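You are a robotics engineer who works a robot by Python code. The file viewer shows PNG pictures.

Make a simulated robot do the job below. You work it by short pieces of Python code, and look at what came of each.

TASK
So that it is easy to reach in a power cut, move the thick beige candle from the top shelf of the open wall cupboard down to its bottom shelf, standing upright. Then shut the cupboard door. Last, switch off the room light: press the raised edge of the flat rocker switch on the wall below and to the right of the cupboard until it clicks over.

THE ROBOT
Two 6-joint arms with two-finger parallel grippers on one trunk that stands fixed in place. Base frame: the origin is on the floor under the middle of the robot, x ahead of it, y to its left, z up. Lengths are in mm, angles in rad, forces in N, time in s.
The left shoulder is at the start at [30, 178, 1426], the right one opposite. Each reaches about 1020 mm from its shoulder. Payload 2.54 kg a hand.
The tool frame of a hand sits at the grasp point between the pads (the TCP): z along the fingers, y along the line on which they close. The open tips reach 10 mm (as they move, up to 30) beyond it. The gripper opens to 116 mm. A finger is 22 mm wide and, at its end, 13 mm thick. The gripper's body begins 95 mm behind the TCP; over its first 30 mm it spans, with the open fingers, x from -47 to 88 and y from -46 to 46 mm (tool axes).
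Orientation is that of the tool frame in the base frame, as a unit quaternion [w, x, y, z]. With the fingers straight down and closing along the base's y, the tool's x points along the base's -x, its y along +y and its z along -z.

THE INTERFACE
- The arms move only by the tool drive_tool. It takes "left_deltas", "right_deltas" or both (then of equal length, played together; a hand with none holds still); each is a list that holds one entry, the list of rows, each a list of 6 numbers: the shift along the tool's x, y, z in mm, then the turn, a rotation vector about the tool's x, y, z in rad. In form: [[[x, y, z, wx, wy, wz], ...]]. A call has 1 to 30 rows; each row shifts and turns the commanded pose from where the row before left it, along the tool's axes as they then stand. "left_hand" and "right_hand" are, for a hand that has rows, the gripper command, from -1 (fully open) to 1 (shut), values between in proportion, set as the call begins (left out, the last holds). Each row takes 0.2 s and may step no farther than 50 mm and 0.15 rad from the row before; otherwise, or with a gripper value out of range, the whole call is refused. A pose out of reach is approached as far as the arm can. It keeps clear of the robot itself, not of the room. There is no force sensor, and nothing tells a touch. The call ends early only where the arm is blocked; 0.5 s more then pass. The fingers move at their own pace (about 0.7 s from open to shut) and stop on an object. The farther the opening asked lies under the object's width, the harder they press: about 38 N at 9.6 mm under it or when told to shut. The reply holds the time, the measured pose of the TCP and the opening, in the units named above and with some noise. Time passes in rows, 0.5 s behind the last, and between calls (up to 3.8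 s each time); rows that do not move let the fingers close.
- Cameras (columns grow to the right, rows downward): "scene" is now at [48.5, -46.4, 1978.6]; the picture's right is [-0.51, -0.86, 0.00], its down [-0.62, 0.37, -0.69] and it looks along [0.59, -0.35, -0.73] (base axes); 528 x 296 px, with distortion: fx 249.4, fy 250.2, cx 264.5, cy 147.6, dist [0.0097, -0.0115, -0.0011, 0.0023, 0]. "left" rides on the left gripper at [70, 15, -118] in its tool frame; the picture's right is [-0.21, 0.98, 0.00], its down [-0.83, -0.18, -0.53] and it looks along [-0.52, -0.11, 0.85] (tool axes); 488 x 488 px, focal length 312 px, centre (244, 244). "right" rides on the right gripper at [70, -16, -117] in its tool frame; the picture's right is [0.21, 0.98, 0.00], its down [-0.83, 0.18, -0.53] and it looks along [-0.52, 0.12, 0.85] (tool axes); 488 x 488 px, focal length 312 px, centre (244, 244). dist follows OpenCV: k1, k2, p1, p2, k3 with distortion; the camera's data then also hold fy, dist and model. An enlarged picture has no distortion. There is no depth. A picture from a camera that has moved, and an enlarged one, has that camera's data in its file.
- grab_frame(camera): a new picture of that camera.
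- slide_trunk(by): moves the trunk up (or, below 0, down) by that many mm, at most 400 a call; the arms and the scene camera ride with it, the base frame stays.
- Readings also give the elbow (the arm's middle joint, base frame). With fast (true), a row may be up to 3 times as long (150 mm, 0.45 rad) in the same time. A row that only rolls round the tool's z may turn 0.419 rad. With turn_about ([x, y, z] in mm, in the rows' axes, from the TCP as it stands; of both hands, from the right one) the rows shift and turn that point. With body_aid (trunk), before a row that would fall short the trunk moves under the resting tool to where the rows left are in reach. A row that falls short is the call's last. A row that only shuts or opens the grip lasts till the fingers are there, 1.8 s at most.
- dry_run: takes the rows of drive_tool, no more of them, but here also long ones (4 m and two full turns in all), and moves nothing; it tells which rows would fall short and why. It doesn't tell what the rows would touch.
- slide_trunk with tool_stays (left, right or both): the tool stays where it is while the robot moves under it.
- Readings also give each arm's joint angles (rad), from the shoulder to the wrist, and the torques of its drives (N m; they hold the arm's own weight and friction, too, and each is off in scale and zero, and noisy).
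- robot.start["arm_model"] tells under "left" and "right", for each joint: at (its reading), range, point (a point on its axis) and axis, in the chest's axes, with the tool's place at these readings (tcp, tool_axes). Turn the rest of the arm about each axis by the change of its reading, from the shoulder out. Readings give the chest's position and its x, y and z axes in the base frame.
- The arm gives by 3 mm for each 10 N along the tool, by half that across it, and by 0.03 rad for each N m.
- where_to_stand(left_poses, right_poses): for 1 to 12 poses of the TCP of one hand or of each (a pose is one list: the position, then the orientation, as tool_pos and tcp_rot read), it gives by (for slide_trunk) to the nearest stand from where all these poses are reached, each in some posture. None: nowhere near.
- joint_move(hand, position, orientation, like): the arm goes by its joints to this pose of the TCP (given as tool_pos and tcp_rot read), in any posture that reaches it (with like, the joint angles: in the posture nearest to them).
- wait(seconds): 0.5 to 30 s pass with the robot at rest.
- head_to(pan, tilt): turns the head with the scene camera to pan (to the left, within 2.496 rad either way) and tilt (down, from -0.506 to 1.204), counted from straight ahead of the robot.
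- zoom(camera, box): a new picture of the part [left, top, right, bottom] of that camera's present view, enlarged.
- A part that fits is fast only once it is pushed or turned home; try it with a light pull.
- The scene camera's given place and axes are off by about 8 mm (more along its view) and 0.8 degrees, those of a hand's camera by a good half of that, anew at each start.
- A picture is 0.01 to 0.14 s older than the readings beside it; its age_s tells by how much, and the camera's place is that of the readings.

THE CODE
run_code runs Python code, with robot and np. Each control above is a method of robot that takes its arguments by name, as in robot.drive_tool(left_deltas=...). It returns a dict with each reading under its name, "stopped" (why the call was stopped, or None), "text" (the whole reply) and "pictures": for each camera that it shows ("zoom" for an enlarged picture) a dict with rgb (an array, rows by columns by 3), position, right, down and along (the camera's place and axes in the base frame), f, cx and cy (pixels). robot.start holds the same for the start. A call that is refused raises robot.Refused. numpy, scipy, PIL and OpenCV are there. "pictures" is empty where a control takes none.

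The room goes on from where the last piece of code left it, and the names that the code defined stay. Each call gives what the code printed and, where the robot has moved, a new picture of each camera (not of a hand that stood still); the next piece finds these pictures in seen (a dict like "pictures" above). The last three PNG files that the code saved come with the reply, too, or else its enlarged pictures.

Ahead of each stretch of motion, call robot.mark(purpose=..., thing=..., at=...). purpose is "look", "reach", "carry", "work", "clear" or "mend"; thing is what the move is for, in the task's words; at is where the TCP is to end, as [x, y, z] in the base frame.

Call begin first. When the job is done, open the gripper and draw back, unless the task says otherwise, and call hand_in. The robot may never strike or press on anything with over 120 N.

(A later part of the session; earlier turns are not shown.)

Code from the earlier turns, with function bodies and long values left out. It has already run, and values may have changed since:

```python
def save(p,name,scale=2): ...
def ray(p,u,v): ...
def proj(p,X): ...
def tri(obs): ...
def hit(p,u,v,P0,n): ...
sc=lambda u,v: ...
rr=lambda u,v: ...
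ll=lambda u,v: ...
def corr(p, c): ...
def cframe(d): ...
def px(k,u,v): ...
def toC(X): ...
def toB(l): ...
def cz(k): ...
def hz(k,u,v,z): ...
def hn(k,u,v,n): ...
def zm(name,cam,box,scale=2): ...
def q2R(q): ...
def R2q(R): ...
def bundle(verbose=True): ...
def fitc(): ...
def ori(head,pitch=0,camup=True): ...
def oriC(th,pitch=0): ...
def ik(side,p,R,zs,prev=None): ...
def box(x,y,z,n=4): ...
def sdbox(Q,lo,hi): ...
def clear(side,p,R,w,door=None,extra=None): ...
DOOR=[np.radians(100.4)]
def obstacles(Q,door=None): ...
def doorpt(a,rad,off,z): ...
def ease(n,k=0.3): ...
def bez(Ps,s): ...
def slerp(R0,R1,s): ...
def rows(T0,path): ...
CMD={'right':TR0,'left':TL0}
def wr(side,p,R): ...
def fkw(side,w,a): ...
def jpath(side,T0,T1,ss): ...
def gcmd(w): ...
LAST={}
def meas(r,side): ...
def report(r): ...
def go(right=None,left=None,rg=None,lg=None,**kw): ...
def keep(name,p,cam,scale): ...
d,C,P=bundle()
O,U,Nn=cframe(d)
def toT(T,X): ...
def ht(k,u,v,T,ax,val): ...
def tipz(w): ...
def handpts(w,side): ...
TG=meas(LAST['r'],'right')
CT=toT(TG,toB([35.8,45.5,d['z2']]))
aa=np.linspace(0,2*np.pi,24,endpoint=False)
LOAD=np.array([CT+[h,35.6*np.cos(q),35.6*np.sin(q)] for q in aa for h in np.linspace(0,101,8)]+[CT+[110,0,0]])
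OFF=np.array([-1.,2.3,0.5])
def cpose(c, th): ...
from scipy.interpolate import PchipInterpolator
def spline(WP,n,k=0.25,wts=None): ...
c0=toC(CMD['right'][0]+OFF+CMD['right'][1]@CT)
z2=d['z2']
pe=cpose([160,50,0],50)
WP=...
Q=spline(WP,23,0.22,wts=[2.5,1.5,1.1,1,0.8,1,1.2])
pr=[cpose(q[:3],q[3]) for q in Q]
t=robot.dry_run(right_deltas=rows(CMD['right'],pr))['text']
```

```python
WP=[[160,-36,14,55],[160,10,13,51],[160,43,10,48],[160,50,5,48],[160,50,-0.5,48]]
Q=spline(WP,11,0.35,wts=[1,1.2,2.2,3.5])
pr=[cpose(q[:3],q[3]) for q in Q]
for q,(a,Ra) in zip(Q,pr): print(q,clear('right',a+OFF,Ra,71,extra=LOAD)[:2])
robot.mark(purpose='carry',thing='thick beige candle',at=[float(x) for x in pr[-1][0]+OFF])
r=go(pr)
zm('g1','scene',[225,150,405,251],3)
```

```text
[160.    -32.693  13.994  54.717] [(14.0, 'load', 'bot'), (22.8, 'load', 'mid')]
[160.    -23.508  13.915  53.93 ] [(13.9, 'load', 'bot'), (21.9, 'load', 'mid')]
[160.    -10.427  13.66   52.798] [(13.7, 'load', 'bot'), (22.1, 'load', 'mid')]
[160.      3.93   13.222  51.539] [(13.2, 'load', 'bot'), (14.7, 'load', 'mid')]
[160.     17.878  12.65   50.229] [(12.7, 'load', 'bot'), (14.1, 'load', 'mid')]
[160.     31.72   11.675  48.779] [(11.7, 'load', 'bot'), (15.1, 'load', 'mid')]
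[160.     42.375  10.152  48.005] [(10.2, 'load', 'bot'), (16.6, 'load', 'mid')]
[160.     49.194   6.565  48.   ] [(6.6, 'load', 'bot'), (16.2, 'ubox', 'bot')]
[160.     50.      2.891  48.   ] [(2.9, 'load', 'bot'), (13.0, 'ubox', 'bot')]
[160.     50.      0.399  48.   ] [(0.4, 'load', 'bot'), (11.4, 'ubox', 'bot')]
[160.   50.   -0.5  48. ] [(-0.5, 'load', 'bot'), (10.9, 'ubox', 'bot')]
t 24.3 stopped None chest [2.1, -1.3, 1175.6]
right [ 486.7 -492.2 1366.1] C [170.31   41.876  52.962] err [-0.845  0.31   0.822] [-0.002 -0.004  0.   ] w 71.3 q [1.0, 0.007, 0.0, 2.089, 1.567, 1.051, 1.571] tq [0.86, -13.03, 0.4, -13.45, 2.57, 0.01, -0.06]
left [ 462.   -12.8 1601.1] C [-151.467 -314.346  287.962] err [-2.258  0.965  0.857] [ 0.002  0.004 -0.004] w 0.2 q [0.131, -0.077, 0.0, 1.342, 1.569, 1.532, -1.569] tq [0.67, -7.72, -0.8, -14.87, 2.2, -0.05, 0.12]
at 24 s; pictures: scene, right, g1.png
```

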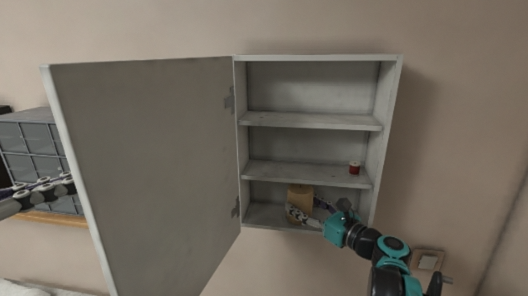

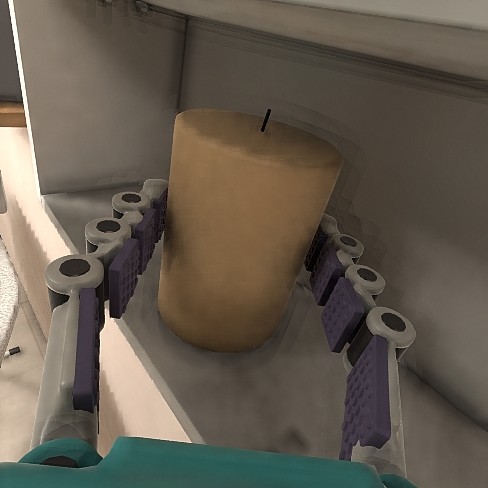

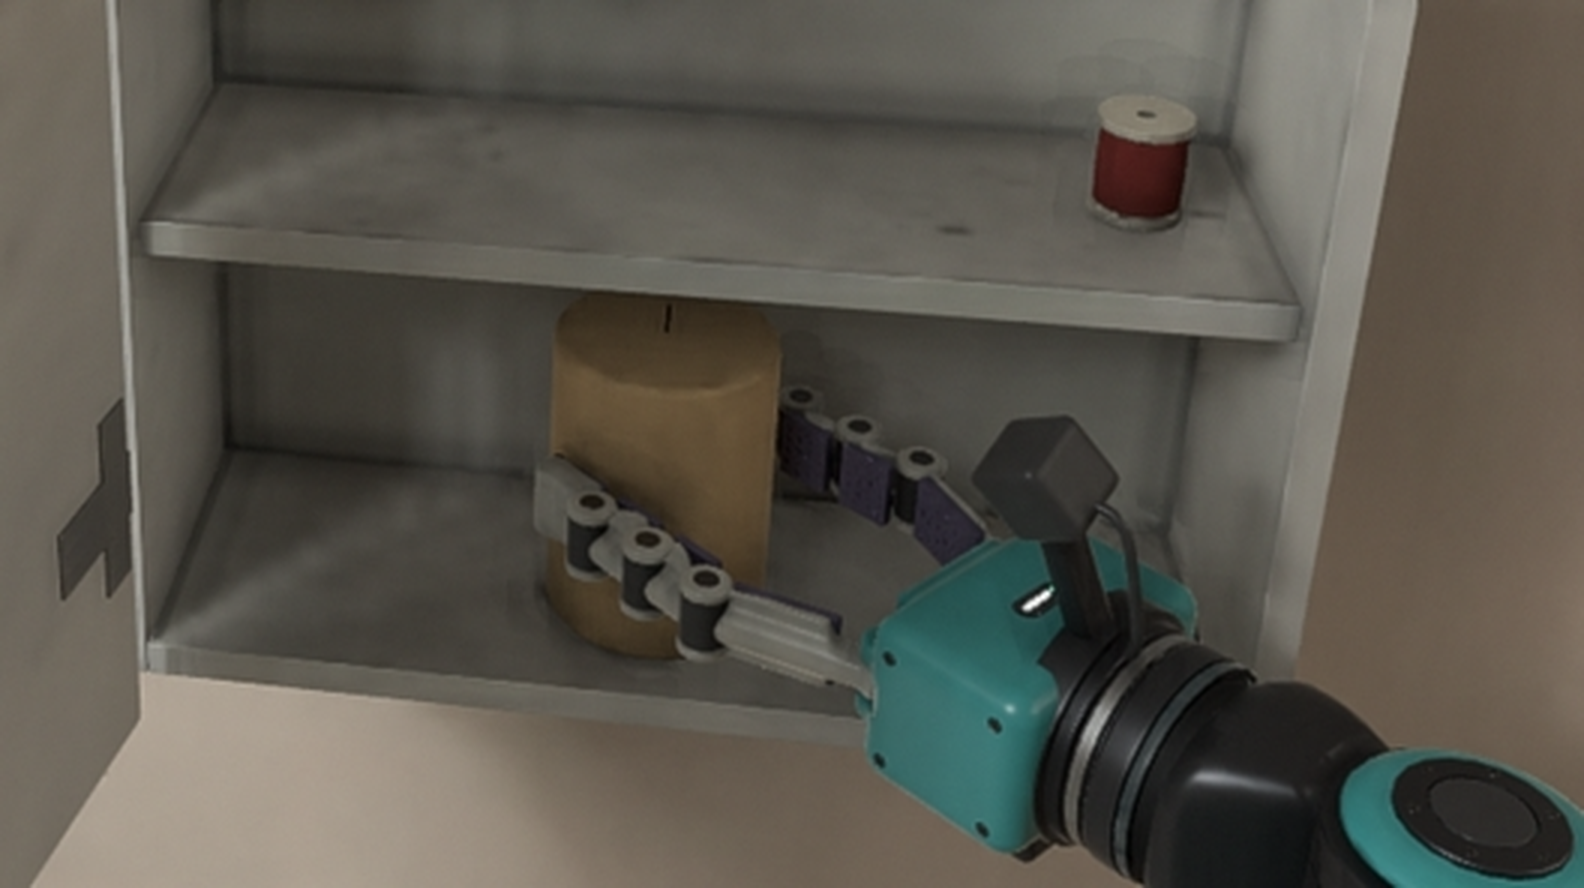

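```python
OFF=np.array([-0.8,0.5,0.7])
def tpose(c,th): return toB(c)-OFF,oriC(th)
t0=toC(CMD['right'][0]+OFF); aC=np.array([-np.sin(np.radians(48)),np.cos(np.radians(48)),0])
WP=[[*t0,48],[*(t0-30*aC+[0,0,2]),48],[*(t0-62*aC+[0,0,4]),48],[285,-62,48,44],[385,-75,-10,30],[480,-50,-90,15]]
Q=spline(WP,17,0.3,wts=[1.4,1.2,1,1,1])
pr=[tpose(q[:3],q[3]) for q in Q]
cc=toB([160.5,50.5,0])
for q,(a,Ra) in zip(Q,pr):
    pts=np.vstack(list(handpts(88,'right').values()))@Ra.T+a+OFF
    print(q,clear('right',a+OFF,Ra,88)[0],round(np.linalg.norm(pts[:,:2]-cc[:2],axis=1).min()-35.6,1),ik('right',a,Ra,1176)[0])
t=robot.dry_run(right_deltas=rows(CMD['right'],pr))['text']; print(t)
if t.startswith('every row'):
    robot.mark(purpose='clear',thing='thick beige candle',at=[float(x) for x in pr[-1][0]+OFF])
    r=go([CMD['right']],rg=gcmd(88))
    if r['right_width']>84:
        r=go(pr)
    zm('h1p','scene',[225,150,405,251],3)
```

```text
[172.492  39.659  53.058  48.   ] (11.7, 'ubox', 'bot') 8.5 [1.001 0.027 2.107 1.571 1.055 1.571]
[179.616  33.245  53.707  48.   ] (17.7, 'ubox', 'bot') 8.7 [1.023 0.013 2.105 1.571 1.076 1.571]
[191.551  22.499  54.762  48.   ] (28.3, 'ubox', 'bot') 13.4 [ 1.061 -0.009  2.101  1.571  1.114  1.571]
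[208.124   7.584  56.482  48.   ] (32.8, 'body', 'R') 26.6 [ 1.115 -0.039  2.094  1.571  1.168  1.571]
[228.7   -12.493  56.4    47.778] (14.1, 'f+', 'R') 49.0 [ 1.187 -0.075  2.092  1.571  1.236  1.571]
[251.352 -37.932  53.915  46.576] (18.0, 'f+', 'R') 79.1 [ 1.273 -0.125  2.094  1.571  1.302  1.571]
[275.302 -58.045  49.865  44.768] (16.0, 'f+', 'R') 107.6 [ 1.361 -0.157  2.103  1.571  1.358  1.571]
[300.558 -65.537  43.25   42.487] (12.4, 'f+', 'R') 125.6 [ 1.432 -0.148  2.129  1.571  1.389  1.571]
[327.826 -70.372  29.212  38.882] (23.2, 'f+', 'R') 143.4 [ 1.499 -0.124  2.185  1.571  1.393  1.571]
[355.607 -73.643  10.822  34.592] (47.0, 'f+', 'R') 159.9 [ 1.559 -0.086  2.261  1.571  1.378  1.571]
[382.195 -74.986  -8.044  30.421] (73.0, 'f+', 'R') 176.5 [ 1.608 -0.033  2.344  1.571  1.355  1.571]
[407.014 -73.622 -25.963  26.685] (76.5, 'f-', 'R') 192.3 [1.645 0.031 2.424 1.571 1.326 1.571]
[430.641 -69.127 -44.711  23.033] (79.7, 'f-', 'R') 207.2 [1.669 0.108 2.508 1.571 1.286 1.571]
[451.134 -62.76  -62.441  19.772] (86.7, 'f-', 'R') 220.4 [1.68  0.185 2.583 1.571 1.24  1.571]
[466.842 -56.36  -77.039  17.204] (97.1, 'f-', 'R') 230.9 [1.683 0.249 2.642 1.571 1.198 1.571]
[476.664 -51.698 -86.648  15.564] (105.8, 'f-', 'R') 237.6 [1.682 0.293 2.679 1.571 1.169 1.571]
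[480. -50. -90.  15.] (109.1, 'f-', 'R') 240.0 [1.682 0.308 2.691 1.571 1.159 1.571]
every row is in reach
t 24.9 stopped None chest [1.7, -1.0, 1175.7]
right [ 486.2 -492.1 1366.4] C [170.593  41.452  53.262] err [-1.345  0.41   1.122] [-0.001 -0.003  0.001] w 88.3 q [1.0, 0.007, 0.0, 2.089, 1.567, 1.051, 1.573] tq [0.06, -13.06, 0.56, -12.66, 1.65, -0.11, -0.06]
left [ 461.6  -12.4 1601.2] C [-151.467 -314.912  288.062] err [-2.658  1.365  0.957] [ 0.002  0.002 -0.002] w 0.2 q [0.131, -0.077, 0.0, 1.342, 1.569, 1.532, -1.569] tq [0.53, -7.27, -0.6, -14.76, 2.17, -0.09, 0.12]
t 29.5 stopped None chest [2.0, -0.3, 1177.0]
right [ 202.  -645.1 1223. ] C [479.673 -51.542 -90.138] err [-1.661  1.821  0.562] [ 0.005 -0.002  0.002] w 88.3 q [1.691, 0.283, 0.0, 2.672, 1.569, 1.171, 1.574] tq [-0.07, -15.03, 0.47, -7.94, 1.79, -0.06, -0.05]
left [ 461.8  -12.8 1601.2] C [-151.325 -314.487  288.062] err [-2.458  0.965  0.957] [ 0.003  0.003 -0.005] w 0.2 q [0.131, -0.075, 0.0, 1.344, 1.569, 1.532, -1.569] tq [0.67, -7.75, -0.67, -14.76, 2.21, -0.09, 0.11]
at 29 s; pictures: scene, right, h1p.png
```

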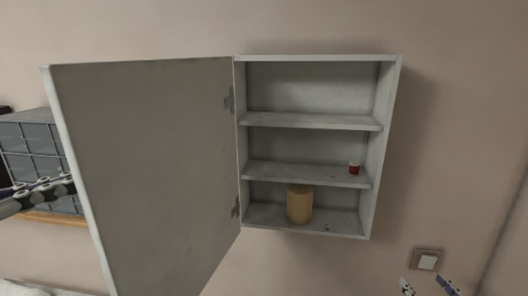

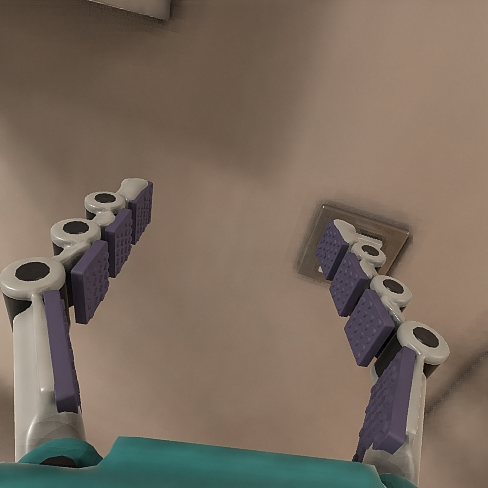

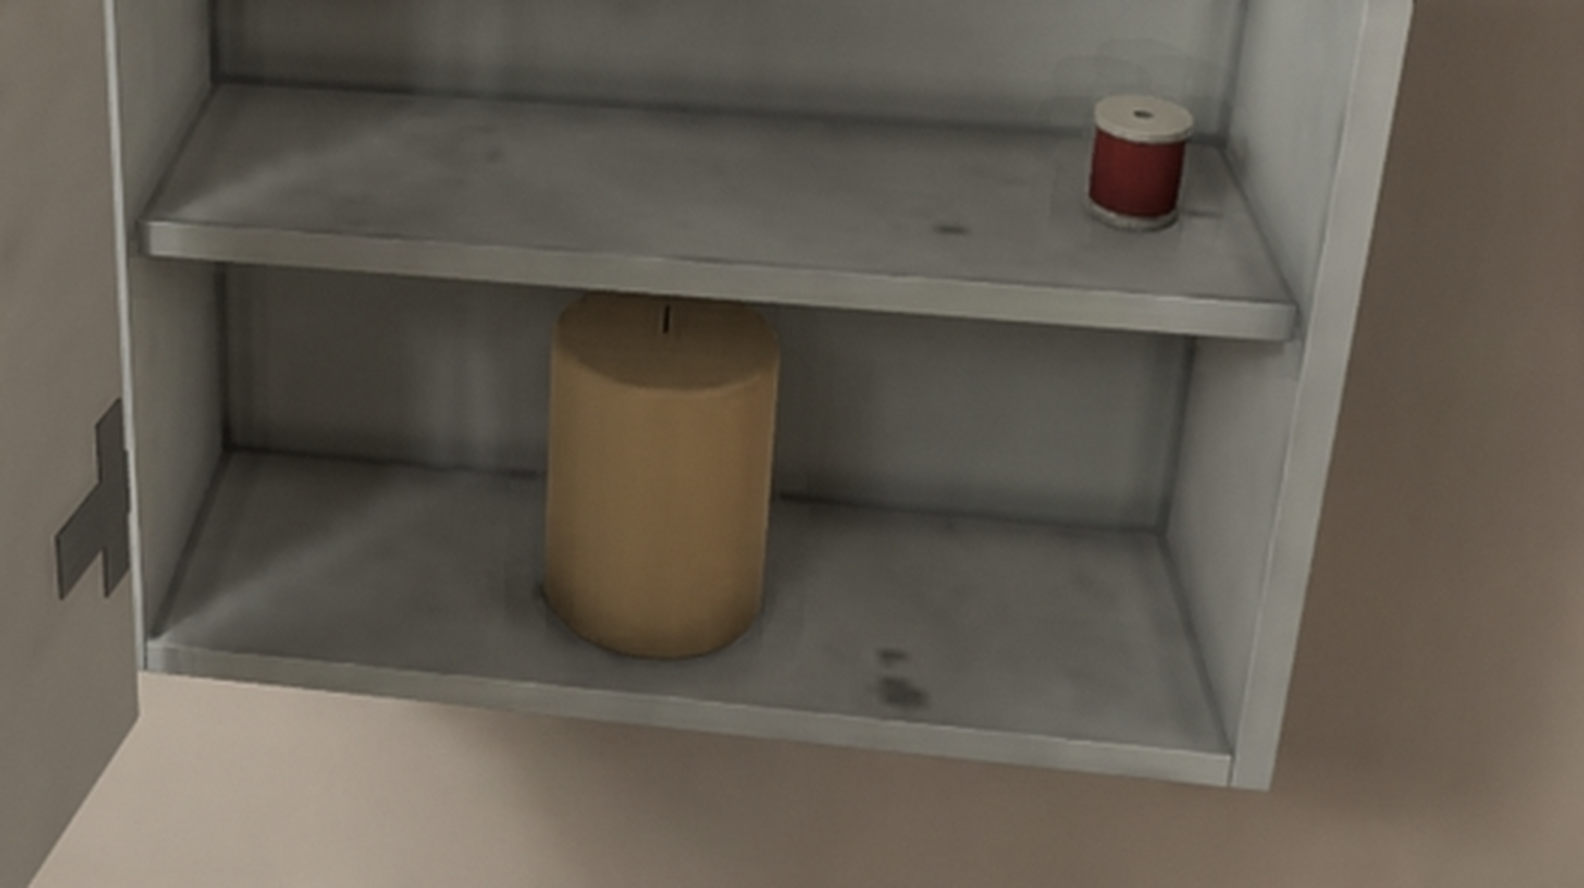

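```python
HINGE=np.array([-12.5,-17.5])
def dframe(a): return np.array([np.cos(a),-np.sin(a)]),np.array([np.sin(a),np.cos(a)])
def hd(k,u,v,a,off=0):
    e,m=dframe(a); X=toC(hit(cz(k),*px(k,u,v),doorpt(a,0,off,0),m[0]*U+m[1]*Nn)); return np.array([(X[:2]-HINGE)@e,X[2]])
print('lock',hd('lC',250,556,DOOR[0],3),'knob base',hd('lC',80,0,DOOR[0]),'free edge',hd('lC',5,420,DOOR[0]),hd('lC',255,810,DOOR[0]),'hinge edge',hd('lC',592,398,DOOR[0]),hd('lC',541,0,DOOR[0]))
print('knob from start view',hd('left0',478,300,DOOR[0],25))
print(toC(meas(LAST['r'],'left')[0]), tipz(0))
TIP=tipz(0)
def lpose(a,rad,off,z,head):
    R=ori(np.radians(head),0,False); a=np.radians(a)
    e,m=dframe(a); mB=m[0]*U+m[1]*Nn
    lead=max((R@np.array([0,s*11,TIP-3]))@mB for s in(-1,1))+3   # rounded tip corner toward the door
    tip=doorpt(a,rad,0,z); p=tip-R[:,2]*TIP
    p=p-mB*((p-tip)@mB+lead+off)
    return p,R
for a,h in zip([100,85,70,55,40,25,10,0],[-80,-84,-88,-88,-85,-78,-70,-66]):
    p,R=lpose(a,255,0,280,h); print(a,p,'w',p-245*R[:,2],ik('left',p,R,1176),clear('left',p,R,0,np.radians(a))[:3])
```

```text
lock [327.489 317.683] knob base [298.784 181.804] free edge [361.216 253.172] [366.092 391.84 ] hinge edge [  1.883 429.166] [  0.603 180.173]
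knob from start view [331.52  180.646]
[-151.325 -314.487  288.062] 22.763886633466797
100 [ 433.07   -82.973 1593.138] w [ 390.526  158.305 1593.138] (array([-0.055, -0.162,  1.366, -1.571,  1.342,  1.571]), np.float64(490.74073494610735)) [(-1.5, 'f-', 'door'), (11.7, 'f+', 'door'), (33.4, 'body', 'door')]
85 [ 381.686 -127.714 1593.138] w [ 356.076  115.944 1593.138] (array([-0.188, -0.243,  1.348, -1.571,  1.278,  1.571]), np.float64(475.8814403169726)) [(-1.2, 'f-', 'door'), (8.8, 'f+', 'door'), (61.8, 'body', 'door')]
70 [ 344.12  -185.717 1593.138] w [ 335.57    59.134 1593.138] (array([-0.371, -0.254,  1.345, -1.571,  1.165,  1.571]), np.float64(473.9190291117759)) [(-1.0, 'f-', 'door'), (5.3, 'f+', 'door'), (92.1, 'body', 'door')]
55 [ 322.312 -251.726 1593.138] w [ 313.761   -6.876 1593.138] (array([-0.577, -0.224,  1.353, -1.571,  0.958,  1.571]), np.float64(479.2046253772558)) [(-0.6, 'f-', 'door'), (2.3, 'f+', 'door'), (111.0, 'body', 'door')]
40 [ 317.86  -320.608 1593.138] w [ 296.507  -76.54  1593.138] (array([-0.762, -0.141,  1.369, -1.571,  0.721,  1.571]), np.float64(494.7545402902686)) [(-0.0, 'f+', 'door'), (0.0, 'f-', 'door'), (120.7, 'body', 'door')]
25 [ 329.029 -384.533 1593.138] w [ 278.091 -144.887 1593.138] (array([-0.916, -0.034,  1.38 , -1.571,  0.446,  1.571]), np.float64(516.7579723695799)) [(-0.4, 'f+', 'door'), (1.6, 'f-', 'door'), (114.7, 'body', 'door')]
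10 [ 355.596 -443.485 1593.138] w [ 271.801 -213.26  1593.138] (array([-1.017,  0.117,  1.373, -1.571,  0.204,  1.571]), np.float64(549.758956970912)) [(-0.7, 'f+', 'door'), (3.0, 'f-', 'door'), (68.3, 'f+', 'up')]
0 [ 381.48  -477.599 1593.138] w [ 281.83  -253.781 1593.138] (array([-1.043,  0.236,  1.349, -1.571,  0.109,  1.571]), np.float64(576.6754302984715)) [(-0.9, 'f+', 'door'), (4.1, 'f-', 'door'), (26.2, 'f+', 'up')]
at 29 s; pictures: none, as the robot has not moved
```

```python
OFFL=np.array([-2.,1.,0.9])
p0,R0=CMD['left']
angs=[104,95,85,70,55,40,25,12,3]; heads=[-80,-80,-82,-84,-85,-84,-81,-78,-76]; rads=[262,258,255,255,255,255,258,262,265]
WP=[[*p0,-80]]+[[*(lpose(a,rd,0,286,h)[0]-OFFL),h] for a,h,rd in zip(angs,heads,rads)]
Q=spline(WP,28,0.2,wts=[1.3,1.3,1.1,1,1,1,1,1,1.3])
pl=[(q[:3],ori(np.radians(q[3]),0,False)) for q in Q]
print(np.round([np.linalg.norm(x[:3]) for x in rows(CMD['left'],pl)[0]],0))
print([round(float(ik('left',a,Ra,1176)[0][1]),2) for a,Ra in pl])
t=robot.dry_run(left_deltas=rows(CMD['left'],pl))['text']; print(t)
if t.startswith('every row'):
    robot.mark(purpose='work',thing='cupboard door',at=[float(x) for x in pl[-1][0]+OFFL])
    r=go(left=pl)
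    zm('i1','scene',[215,40,425,250],3)
```

```text
[ 3.  8. 12. 15. 16. 16. 19. 20. 21. 22. 24. 24. 23. 24. 24. 23. 23. 24.
 23. 24. 24. 24. 24. 21. 16. 11.  7.  2.]
[-0.07, -0.07, -0.08, -0.1, -0.12, -0.15, -0.19, -0.22, -0.24, -0.26, -0.28, -0.29, -0.29, -0.28, -0.26, -0.23, -0.2, -0.16, -0.12, -0.08, -0.03, 0.03, 0.09, 0.14, 0.18, 0.21, 0.23, 0.24]
every row is in reach
t 35.8 stopped None chest [1.4, -1.6, 1175.5]
right [ 202.1 -645.6 1223.2] C [479.956 -51.118 -89.938] err [-1.561  1.321  0.762] [ 0.004 -0.002  0.001] w 88.3 q [1.691, 0.278, 0.0, 2.669, 1.569, 1.171, 1.573] tq [0.29, -14.42, 0.45, -8.0, 1.77, 0.02, -0.07]
left [ 366.9 -473.1 1598.9] C [241.446 -56.392 285.762] err [-2.946  0.057  0.662] [ 0.001  0.001 -0.003] w 0.2 q [-0.976, 0.223, 0.0, 1.326, 1.576, 0.353, -1.574] tq [0.6, -15.21, -0.72, -16.62, 0.86, -0.04, 0.11]
at 36 s; pictures: scene, left, i1.png
```

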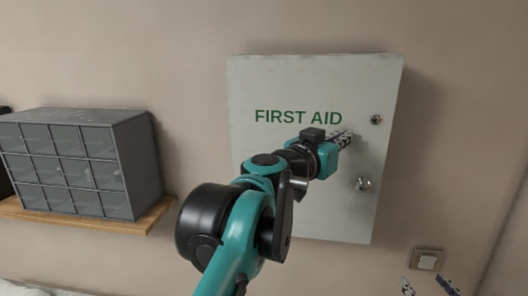

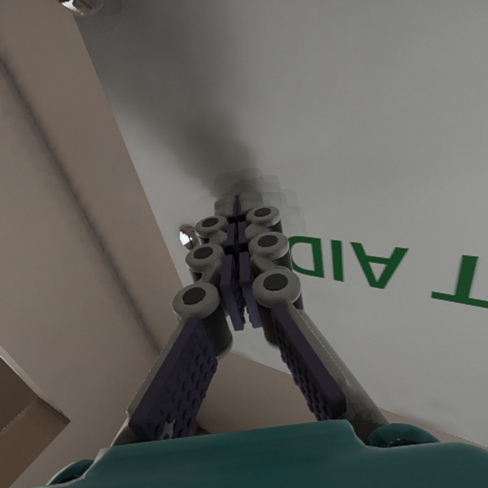

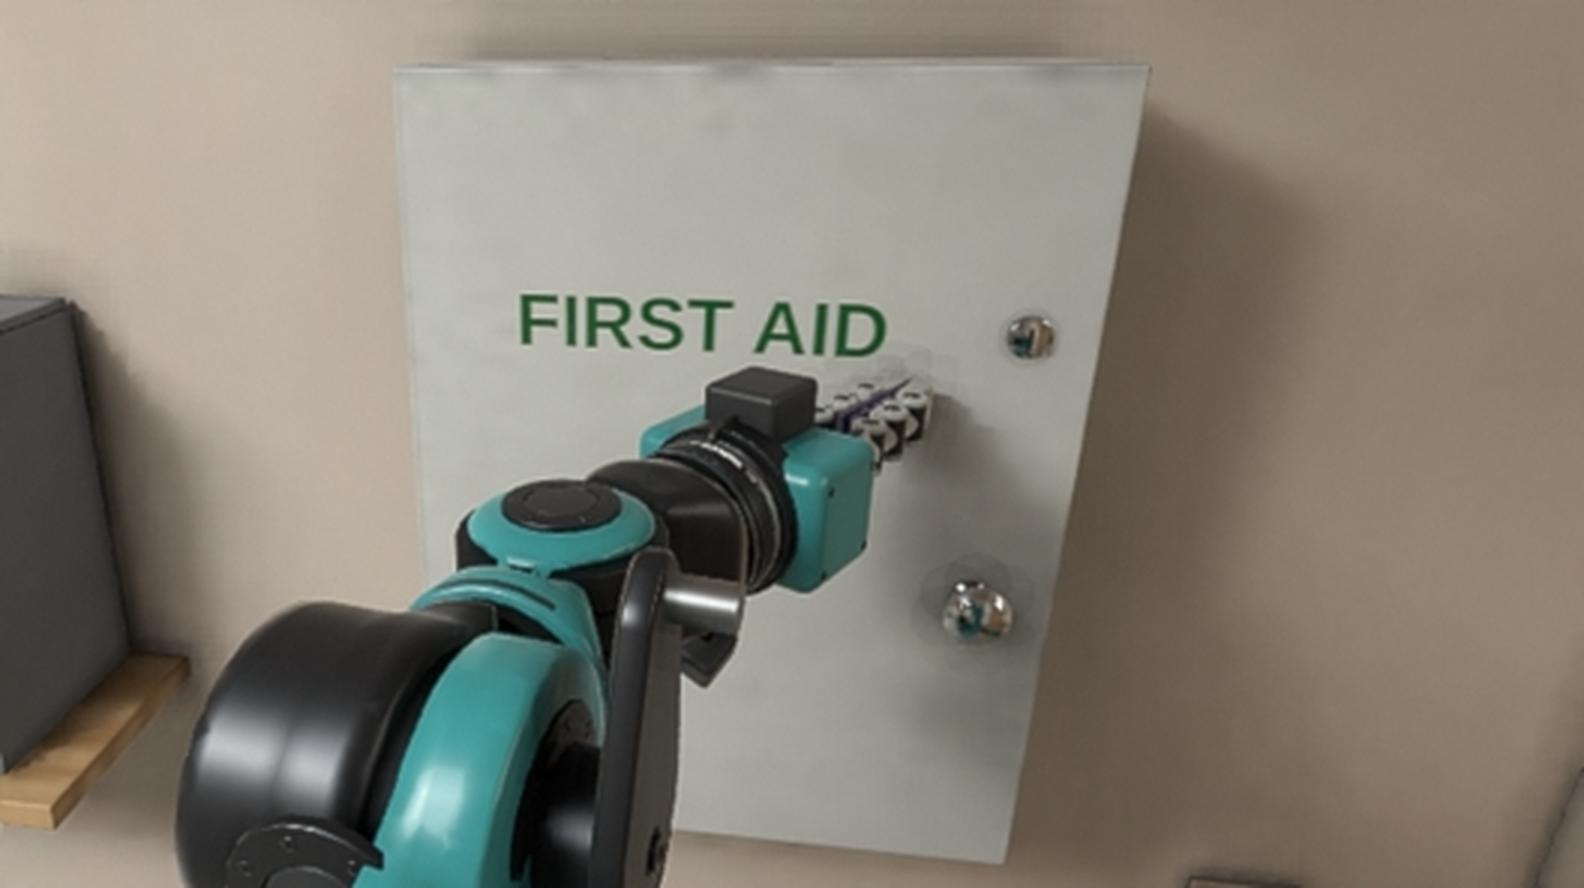

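```python
print('BR',hz('i1',1005,864,-11.3),'TL',hn('i1',393,70,-17.5))
def hu(k,u,v,val): return toC(hit(cz(k),*px(k,u,v),toB([val,0,0]),U))
print(hu('i1',1005,864,345),hu('i1',1149,68,345))
keep('lD',seen['left'],'left',1)
zm('i2','scene',[350,222,390,252],2); zm('i3','scene',[370,42,420,72],2)
for a in 0,1,2,3,4:
    a_=np.radians(a); print(a,proj(cz('i2'),doorpt(a_,358,0,-11))*2, proj(cz('i3'),doorpt(a_,358,0,446))*2)
print('carcass',proj(cz('i2'),toB([346,0,-11.7]))*2,proj(cz('i3'),toB([346,0,448]))*2)
```

```text
BR [345.948 -16.383 -11.3  ] TL [-12.256 -17.5   445.371]
[345.    -19.254  -8.856] [345.    -15.791 445.284]
0 [524.24  443.004] [722.763 258.735]
1 [534.534 477.351] [744.99  260.047]
2 [544.118 512.209] [766.515 261.394]
3 [552.968 547.58 ] [787.303 262.777]
4 [561.06  583.463] [807.319 264.197]
carcass [498.326 354.433] [670.794 233.914]
at 36 s; pictures: i2.png, i3.png
```

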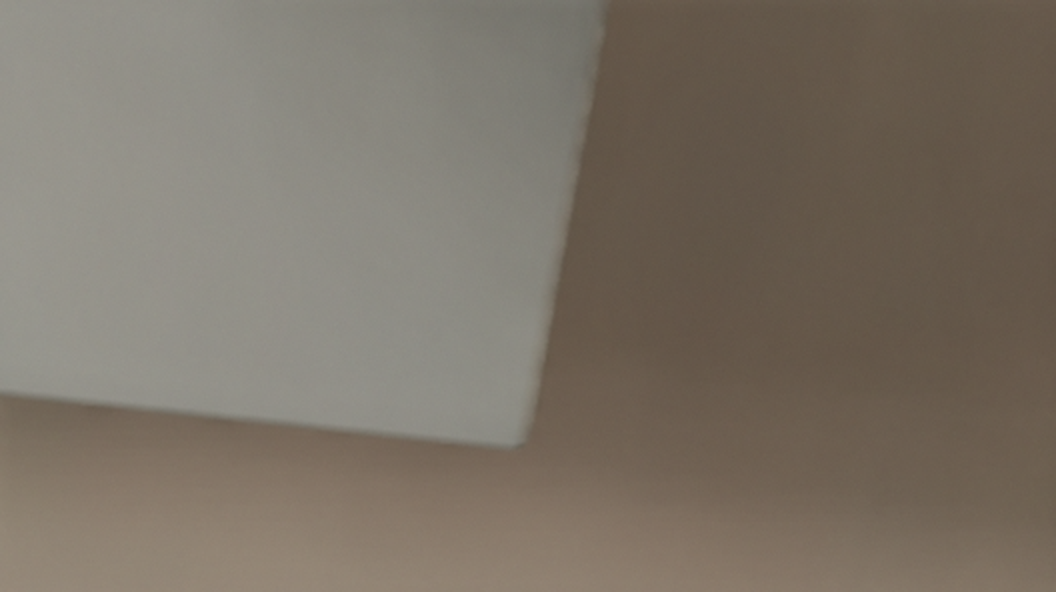

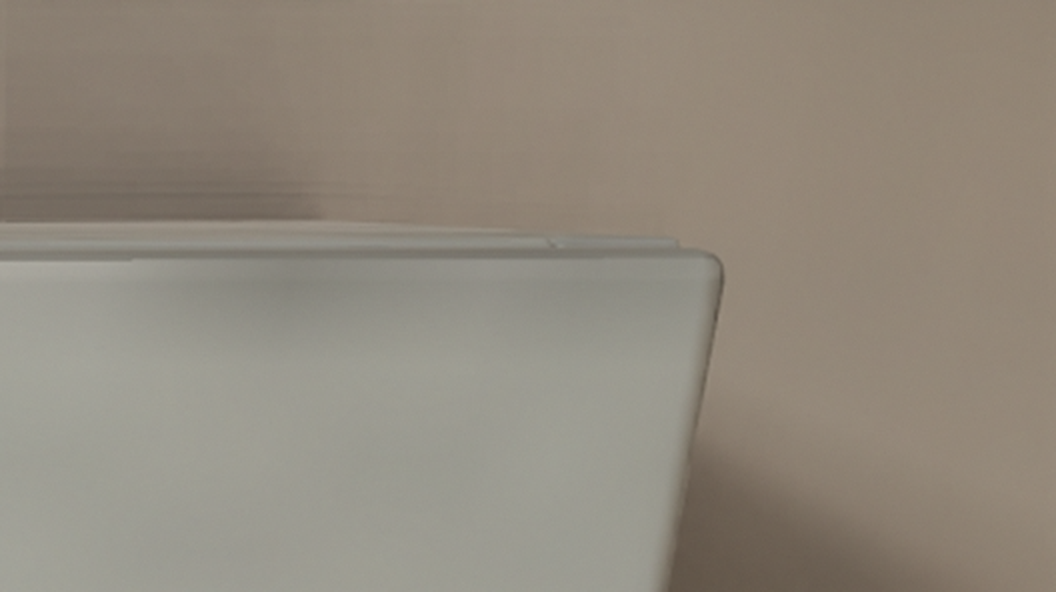

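```python
p=robot.grab_frame(camera='right')['pictures']['right']; keep('rE',p,'right',2)
print(proj(cz('rE'),toB([346,0,-11.7])),proj(cz('rE'),toB([346,-17,-11.7])))
zm('j1','left',[160,160,488,488],2); zm('j2','scene',[245,90,395,175],3); zm('j3','right',[0,0,200,200],2)
```

```text
[ 54.006 -11.833] [ 26.175 -19.615]
at 36 s; pictures: j1.png, j2.png, j3.png
```

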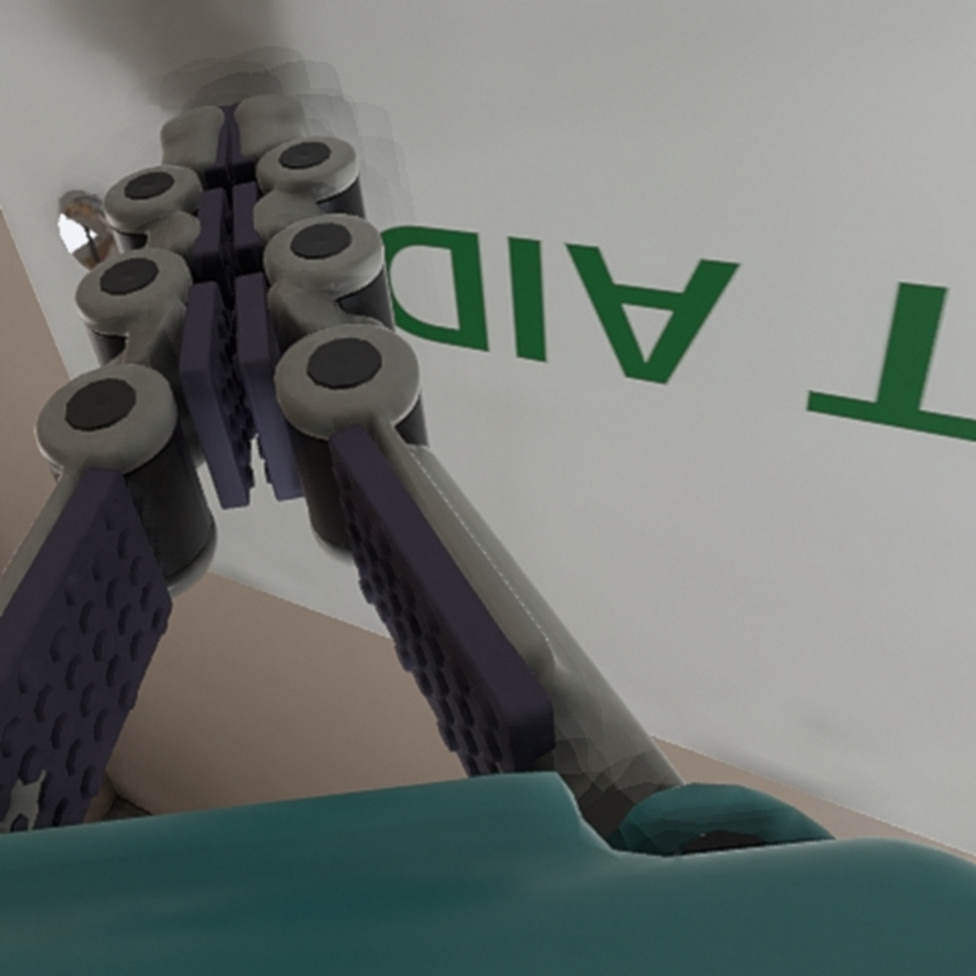

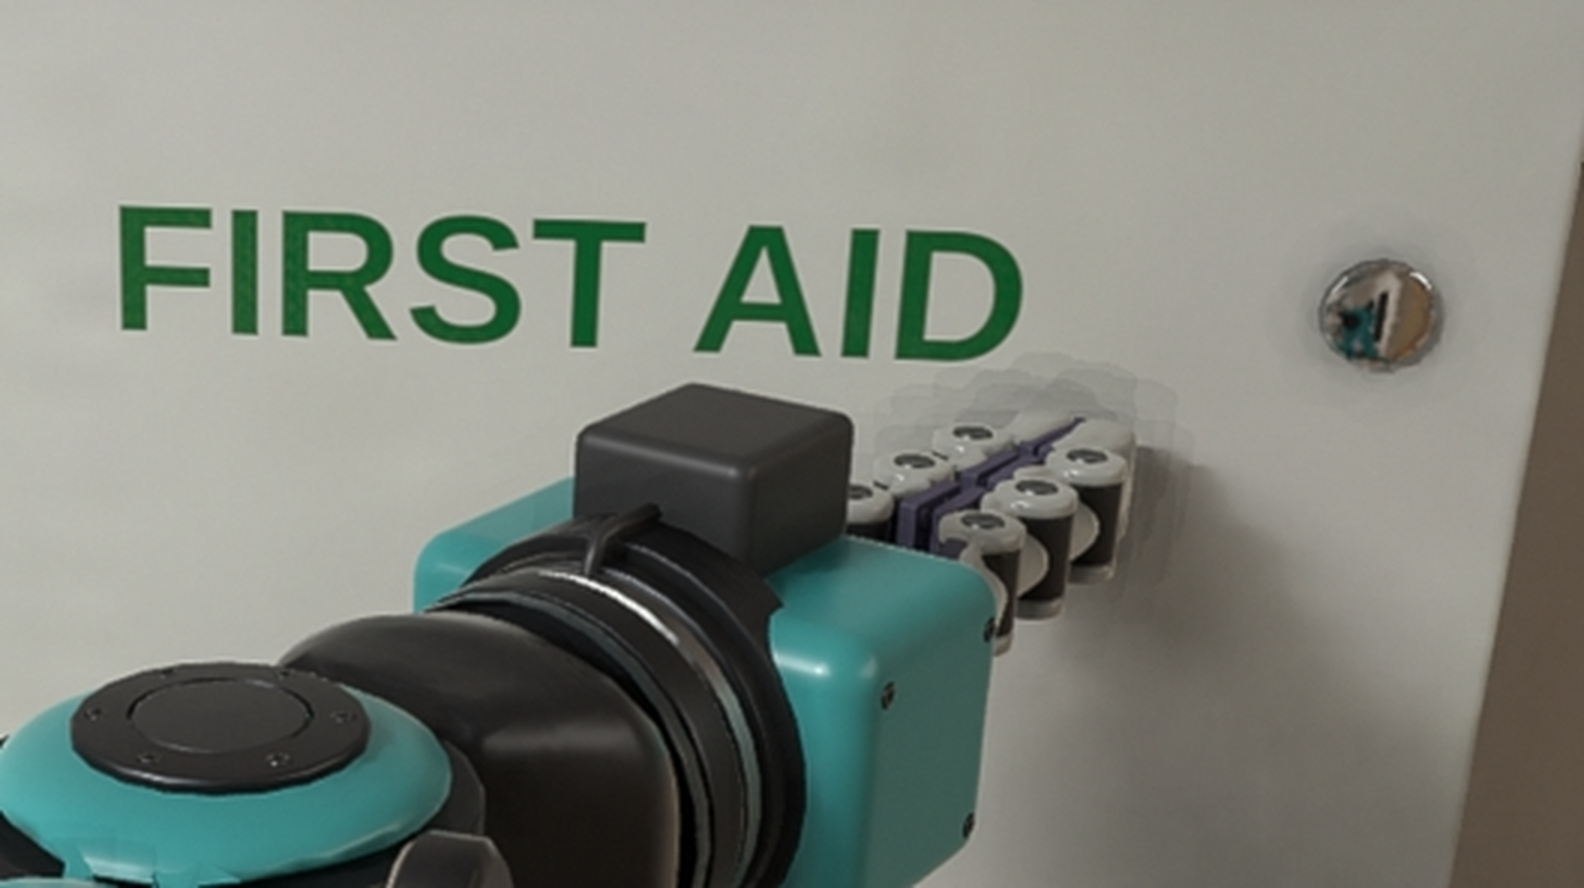

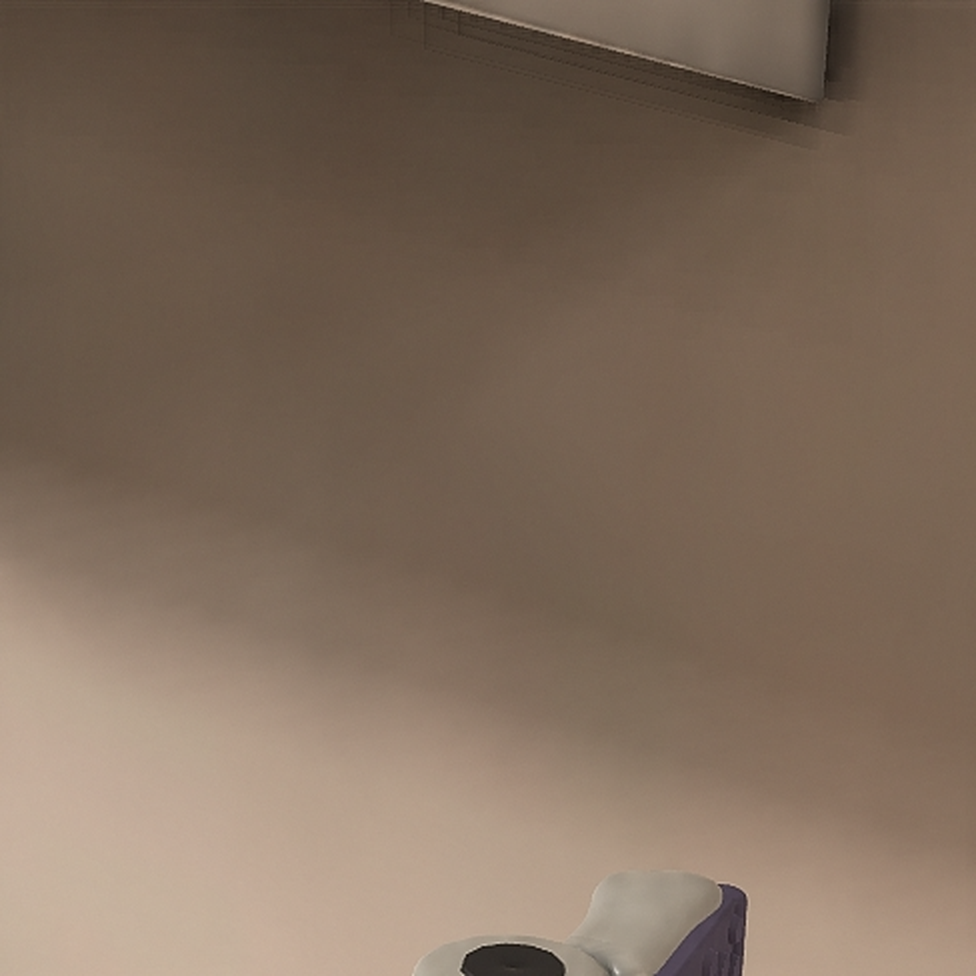

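```python
for nm,a,b in [('D',(478,233),(893,358)),('I',(541,240),(840,355)),('A',(739,263),(694,351)),('T',(947,287),(569,346)),('Ttop',(807,409),(645,225)),('lock',(88,232),(1383,315))]:
    X,e=tri([(cz('j1'),*px('j1',*a)),(cz('j2'),*px('j2',*b))]); print(nm,toC(X),e)
# baseline of the text, from the scene camera alone, at one height
zb=toC(tri([(cz('j1'),*px('j1',541,240)),(cz('j2'),*px('j2',840,355))])[0])[2]
print([hz('j2',*q,zb) for q in [(119,329),(569,346),(893,358)]])
print('door BL/BR',hn('i2',525,447,-17.5),hn('i3',724,256,-17.5))
```

```text
D [216.084 -21.776 306.163] [0.9, 0.9]
I [205.14  -21.527 306.275] [1.0, 1.0]
A [174.813 -22.144 305.913] [1.1, 1.1]
T [148.777 -22.32  305.831] [0.9, 0.9]
Ttop [163.191 -22.676 332.637] [1.1, 1.1]
lock [311.992 -22.372 318.838] [0.0, 0.0]
[array([ 52.321, -23.722, 306.275]), array([149.754, -23.584, 306.275]), array([216.816, -23.304, 306.275])]
door BL/BR [345.623 -17.5   -11.553] [345.489 -17.5   446.305]
at 36 s; pictures: none, as the robot has not moved
```

```python
p0,R0=CMD['left']; p1=p0-R0[:,2]*130
pl=[(p0+(p1-p0)*s,R0) for s in ease(7,0.4)]
RK=np.array([567.3,111,-151])
t0=toC(CMD['right'][0]+OFF)
WP=[[*t0,15],[535,-5,-132,6],[RK[0]-1,35,RK[2]+1,0.5],[RK[0],RK[1]-TIP-28,RK[2],0]]
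OFF=np.array([-1.5,1.3,0.7])
Q=spline(WP,10,0.35,wts=[1,1,1.3]); pr=[tpose(q[:3],q[3]) for q in Q]
t=robot.dry_run(left_deltas=rows(CMD['left'],pl))['text']; t2=robot.dry_run(right_deltas=rows(CMD['right'],pr)[0:1])['text']; print(t,t2)
t3=robot.dry_run(right_deltas=[rows(CMD['right'],pr)[0]+[[0,0,40,0,0,0]]])['text']; print(t3)
if all(x.startswith('every row') for x in (t,t2,t3)):
    robot.mark(purpose='clear',thing='cupboard door',at=[float(x) for x in p1+OFFL])
    r=go(left=pl)
    robot.mark(purpose='reach',thing='rocker switch',at=[float(x) for x in pr[-1][0]+OFF])
    r=go(pr,rg=1.0)
    zm('k1','right',[130,70,370,310],2); zm('k2','scene',[395,240,475,296],3)
```

```text
every row is in reach every row is in reach
every row is in reach
t 37.8 stopped None chest [1.3, -1.2, 1175.6]
right [ 201.9 -645.6 1223.5] C [480.098 -51.26  -89.638] err [-1.761  1.321  1.062] [ 0.002 -0.003  0.002] w 88.3 q [1.691, 0.281, 0.0, 2.67, 1.569, 1.171, 1.573] tq [0.43, -15.17, 0.62, -8.05, 1.81, 0.03, -0.08]
left [ 335.3 -346.2 1600.7] C [ 173.978 -168.42   287.562] err [-3.097  0.818  2.462] [-0.     0.002 -0.002] w 0.2 q [-0.857, -0.122, 0.0, 1.344, 1.573, 0.473, -1.573] tq [1.05, -8.71, -0.79, -16.83, 1.05, 0.03, 0.13]
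t 40.4 stopped None chest [1.3, -1.4, 1175.6]
right [ 219.2 -785.8 1162.4] C [ 567.081   60.047 -150.738] err [-1.479  1.588  0.962] [-0.002  0.002  0.004] w 0.0 q [1.538, 0.62, 0.0, 2.738, 1.574, 0.752, 1.571] tq [0.26, -20.67, 0.52, -8.11, 1.36, -0.11, -0.08]
left [ 335.5 -346.1 1600.7] C [ 173.766 -168.349  287.562] err [-2.897  0.918  2.462] [ 0.004  0.    -0.002] w 0.2 q [-0.855, -0.122, 0.0, 1.344, 1.574, 0.473, -1.574] tq [0.86, -8.36, -0.73, -16.58, 1.06, -0.03, 0.11]
at 40 s; pictures: scene, right, left, k1.png, k2.png
```

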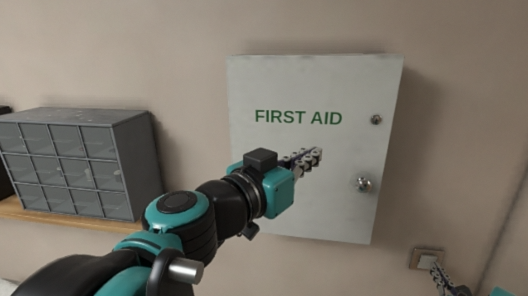

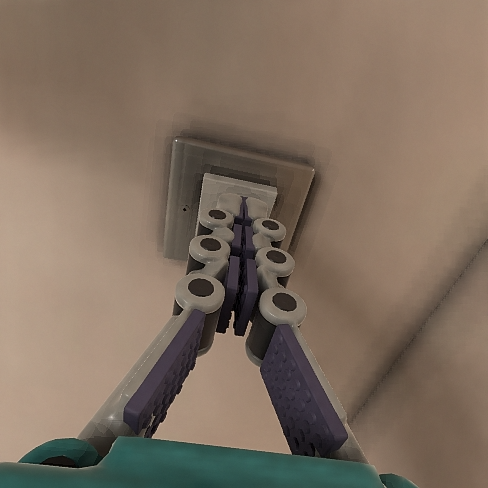

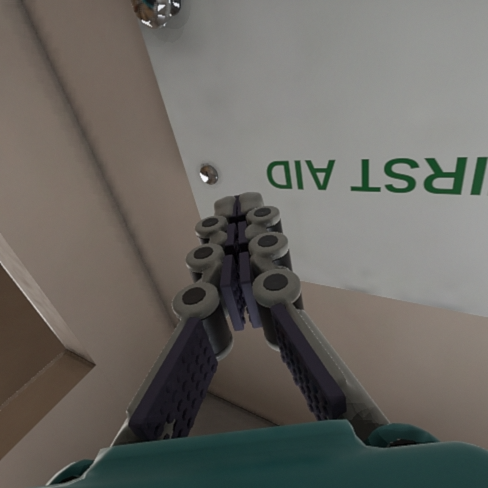

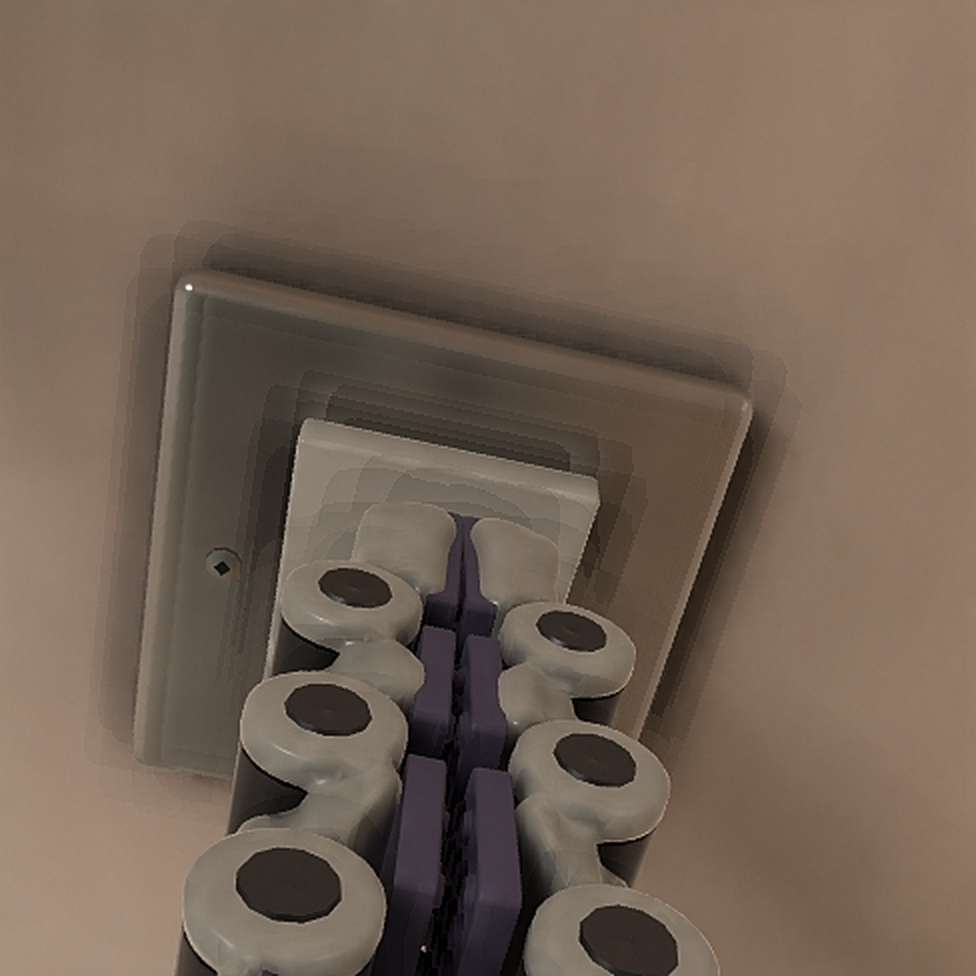

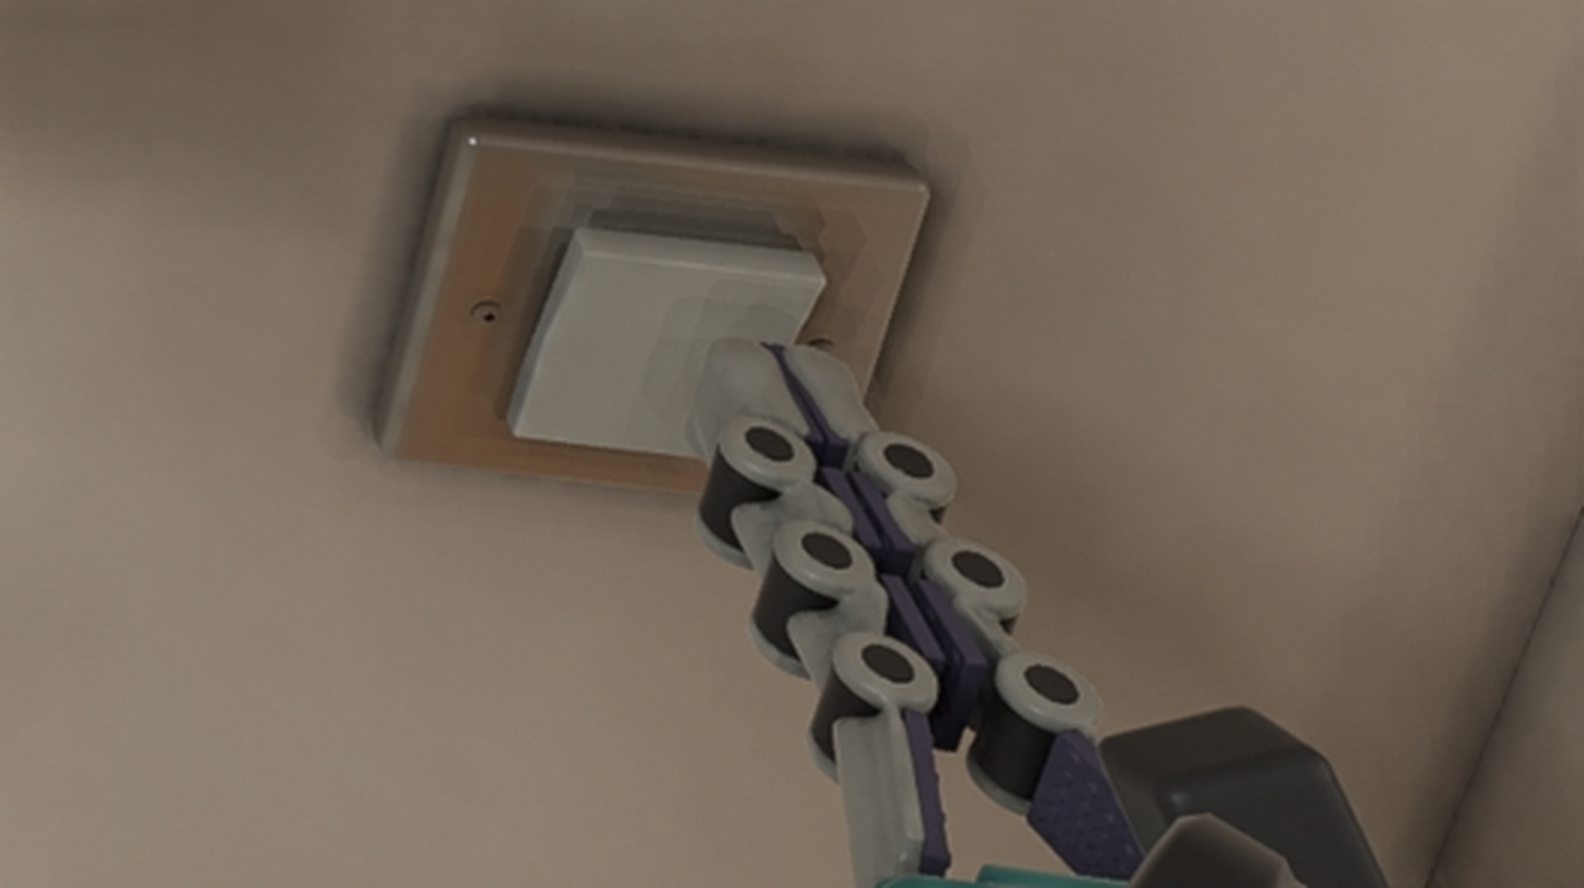

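```python
TR3=meas(LAST['r'],'right')
def T2(obs):
    X,e=tri([(cz(k),*px(k,u,v)) for k,u,v in obs]); return toC(X),toT(TR3,X),e
print('TL',*T2([('k1',299,441),('k2',585,255),('s4',474,265)]))
print('TR',*T2([('k1',599,501),('k2',826,282),('s4',675,303)]))
print('screw',*T2([('k1',222,567),('k2',488,316),('s4',382,294)]))
print('tip',*T2([('k1',463,515),('k2',771,344)]))
print('pivot',*T2([('k1',356,587),('k2',770,443)]),*T2([('k1',572,631),('k2',908,460)]))
print('TL2',*T2([('k1',299,441),('k2',585,255)]));print('TR2',*T2([('k1',599,501),('k2',826,282)]))
```

```text
TL [ 545.527  110.551 -143.652] [  6.929 -21.685  50.47 ] [0.6, 0.2, 0.4]
TR [ 589.48   110.711 -143.761] [ 6.982 22.268 50.721] [0.1, 0.1, 0.0]
screw [ 536.116  119.419 -170.239] [-19.706 -31.016  59.278] [0.8, 0.5, 0.4]
tip [ 568.673   87.416 -139.813] [10.889  1.495 27.388] [0.5, 0.5]
pivot [ 556.839   60.292 -138.557] [ 12.143 -10.287   0.242] [0.6, 0.6] [ 581.282   61.833 -139.86 ] [10.928 14.157  1.832] [0.4, 0.4]
TL2 [ 545.349  110.3   -143.669] [  6.911 -21.862  50.218] [0.4, 0.4]
TR2 [ 589.469  110.708 -143.763] [ 6.98  22.257 50.718] [0.1, 0.1]
at 40 s; pictures: none, as the robot has not moved
```

```python
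p0,R0=CMD['right']
pr=[(p0+R0@np.array([0.5*s/29.5,-0.5*s/29.5,s]),R0) for s in [6,14,20,24,27,29.5]]
robot.mark(purpose='work',thing='rocker switch',at=[float(x) for x in pr[-1][0]+OFF])
r=go(pr)
zm('m1','right',[130,70,370,310],2); zm('m2','scene',[395,240,475,296],3)
```

```text
t 41.8 stopped None chest [0.9, -1.6, 1176.8]
right [ 238.3 -802.9 1163.5] C [ 565.685   85.645 -149.638] err [-3.607  4.979  1.562] [0.001 0.    0.003] w 0.0 q [1.494, 0.644, 0.0, 2.697, 1.573, 0.71, 1.573] tq [-0.54, -20.45, 0.55, -10.54, 1.51, -0.35, -0.02]
left [ 335.9 -345.1 1600.1] C [ 172.776 -168.773  286.962] err [-2.497  1.918  1.862] [-0.  0.  0.] w 0.2 q [-0.855, -0.122, 0.0, 1.344, 1.574, 0.473, -1.573] tq [0.35, -7.86, -0.94, -16.72, 0.99, -0.14, 0.15]
at 42 s; pictures: scene, right, left, m1.png, m2.png
```

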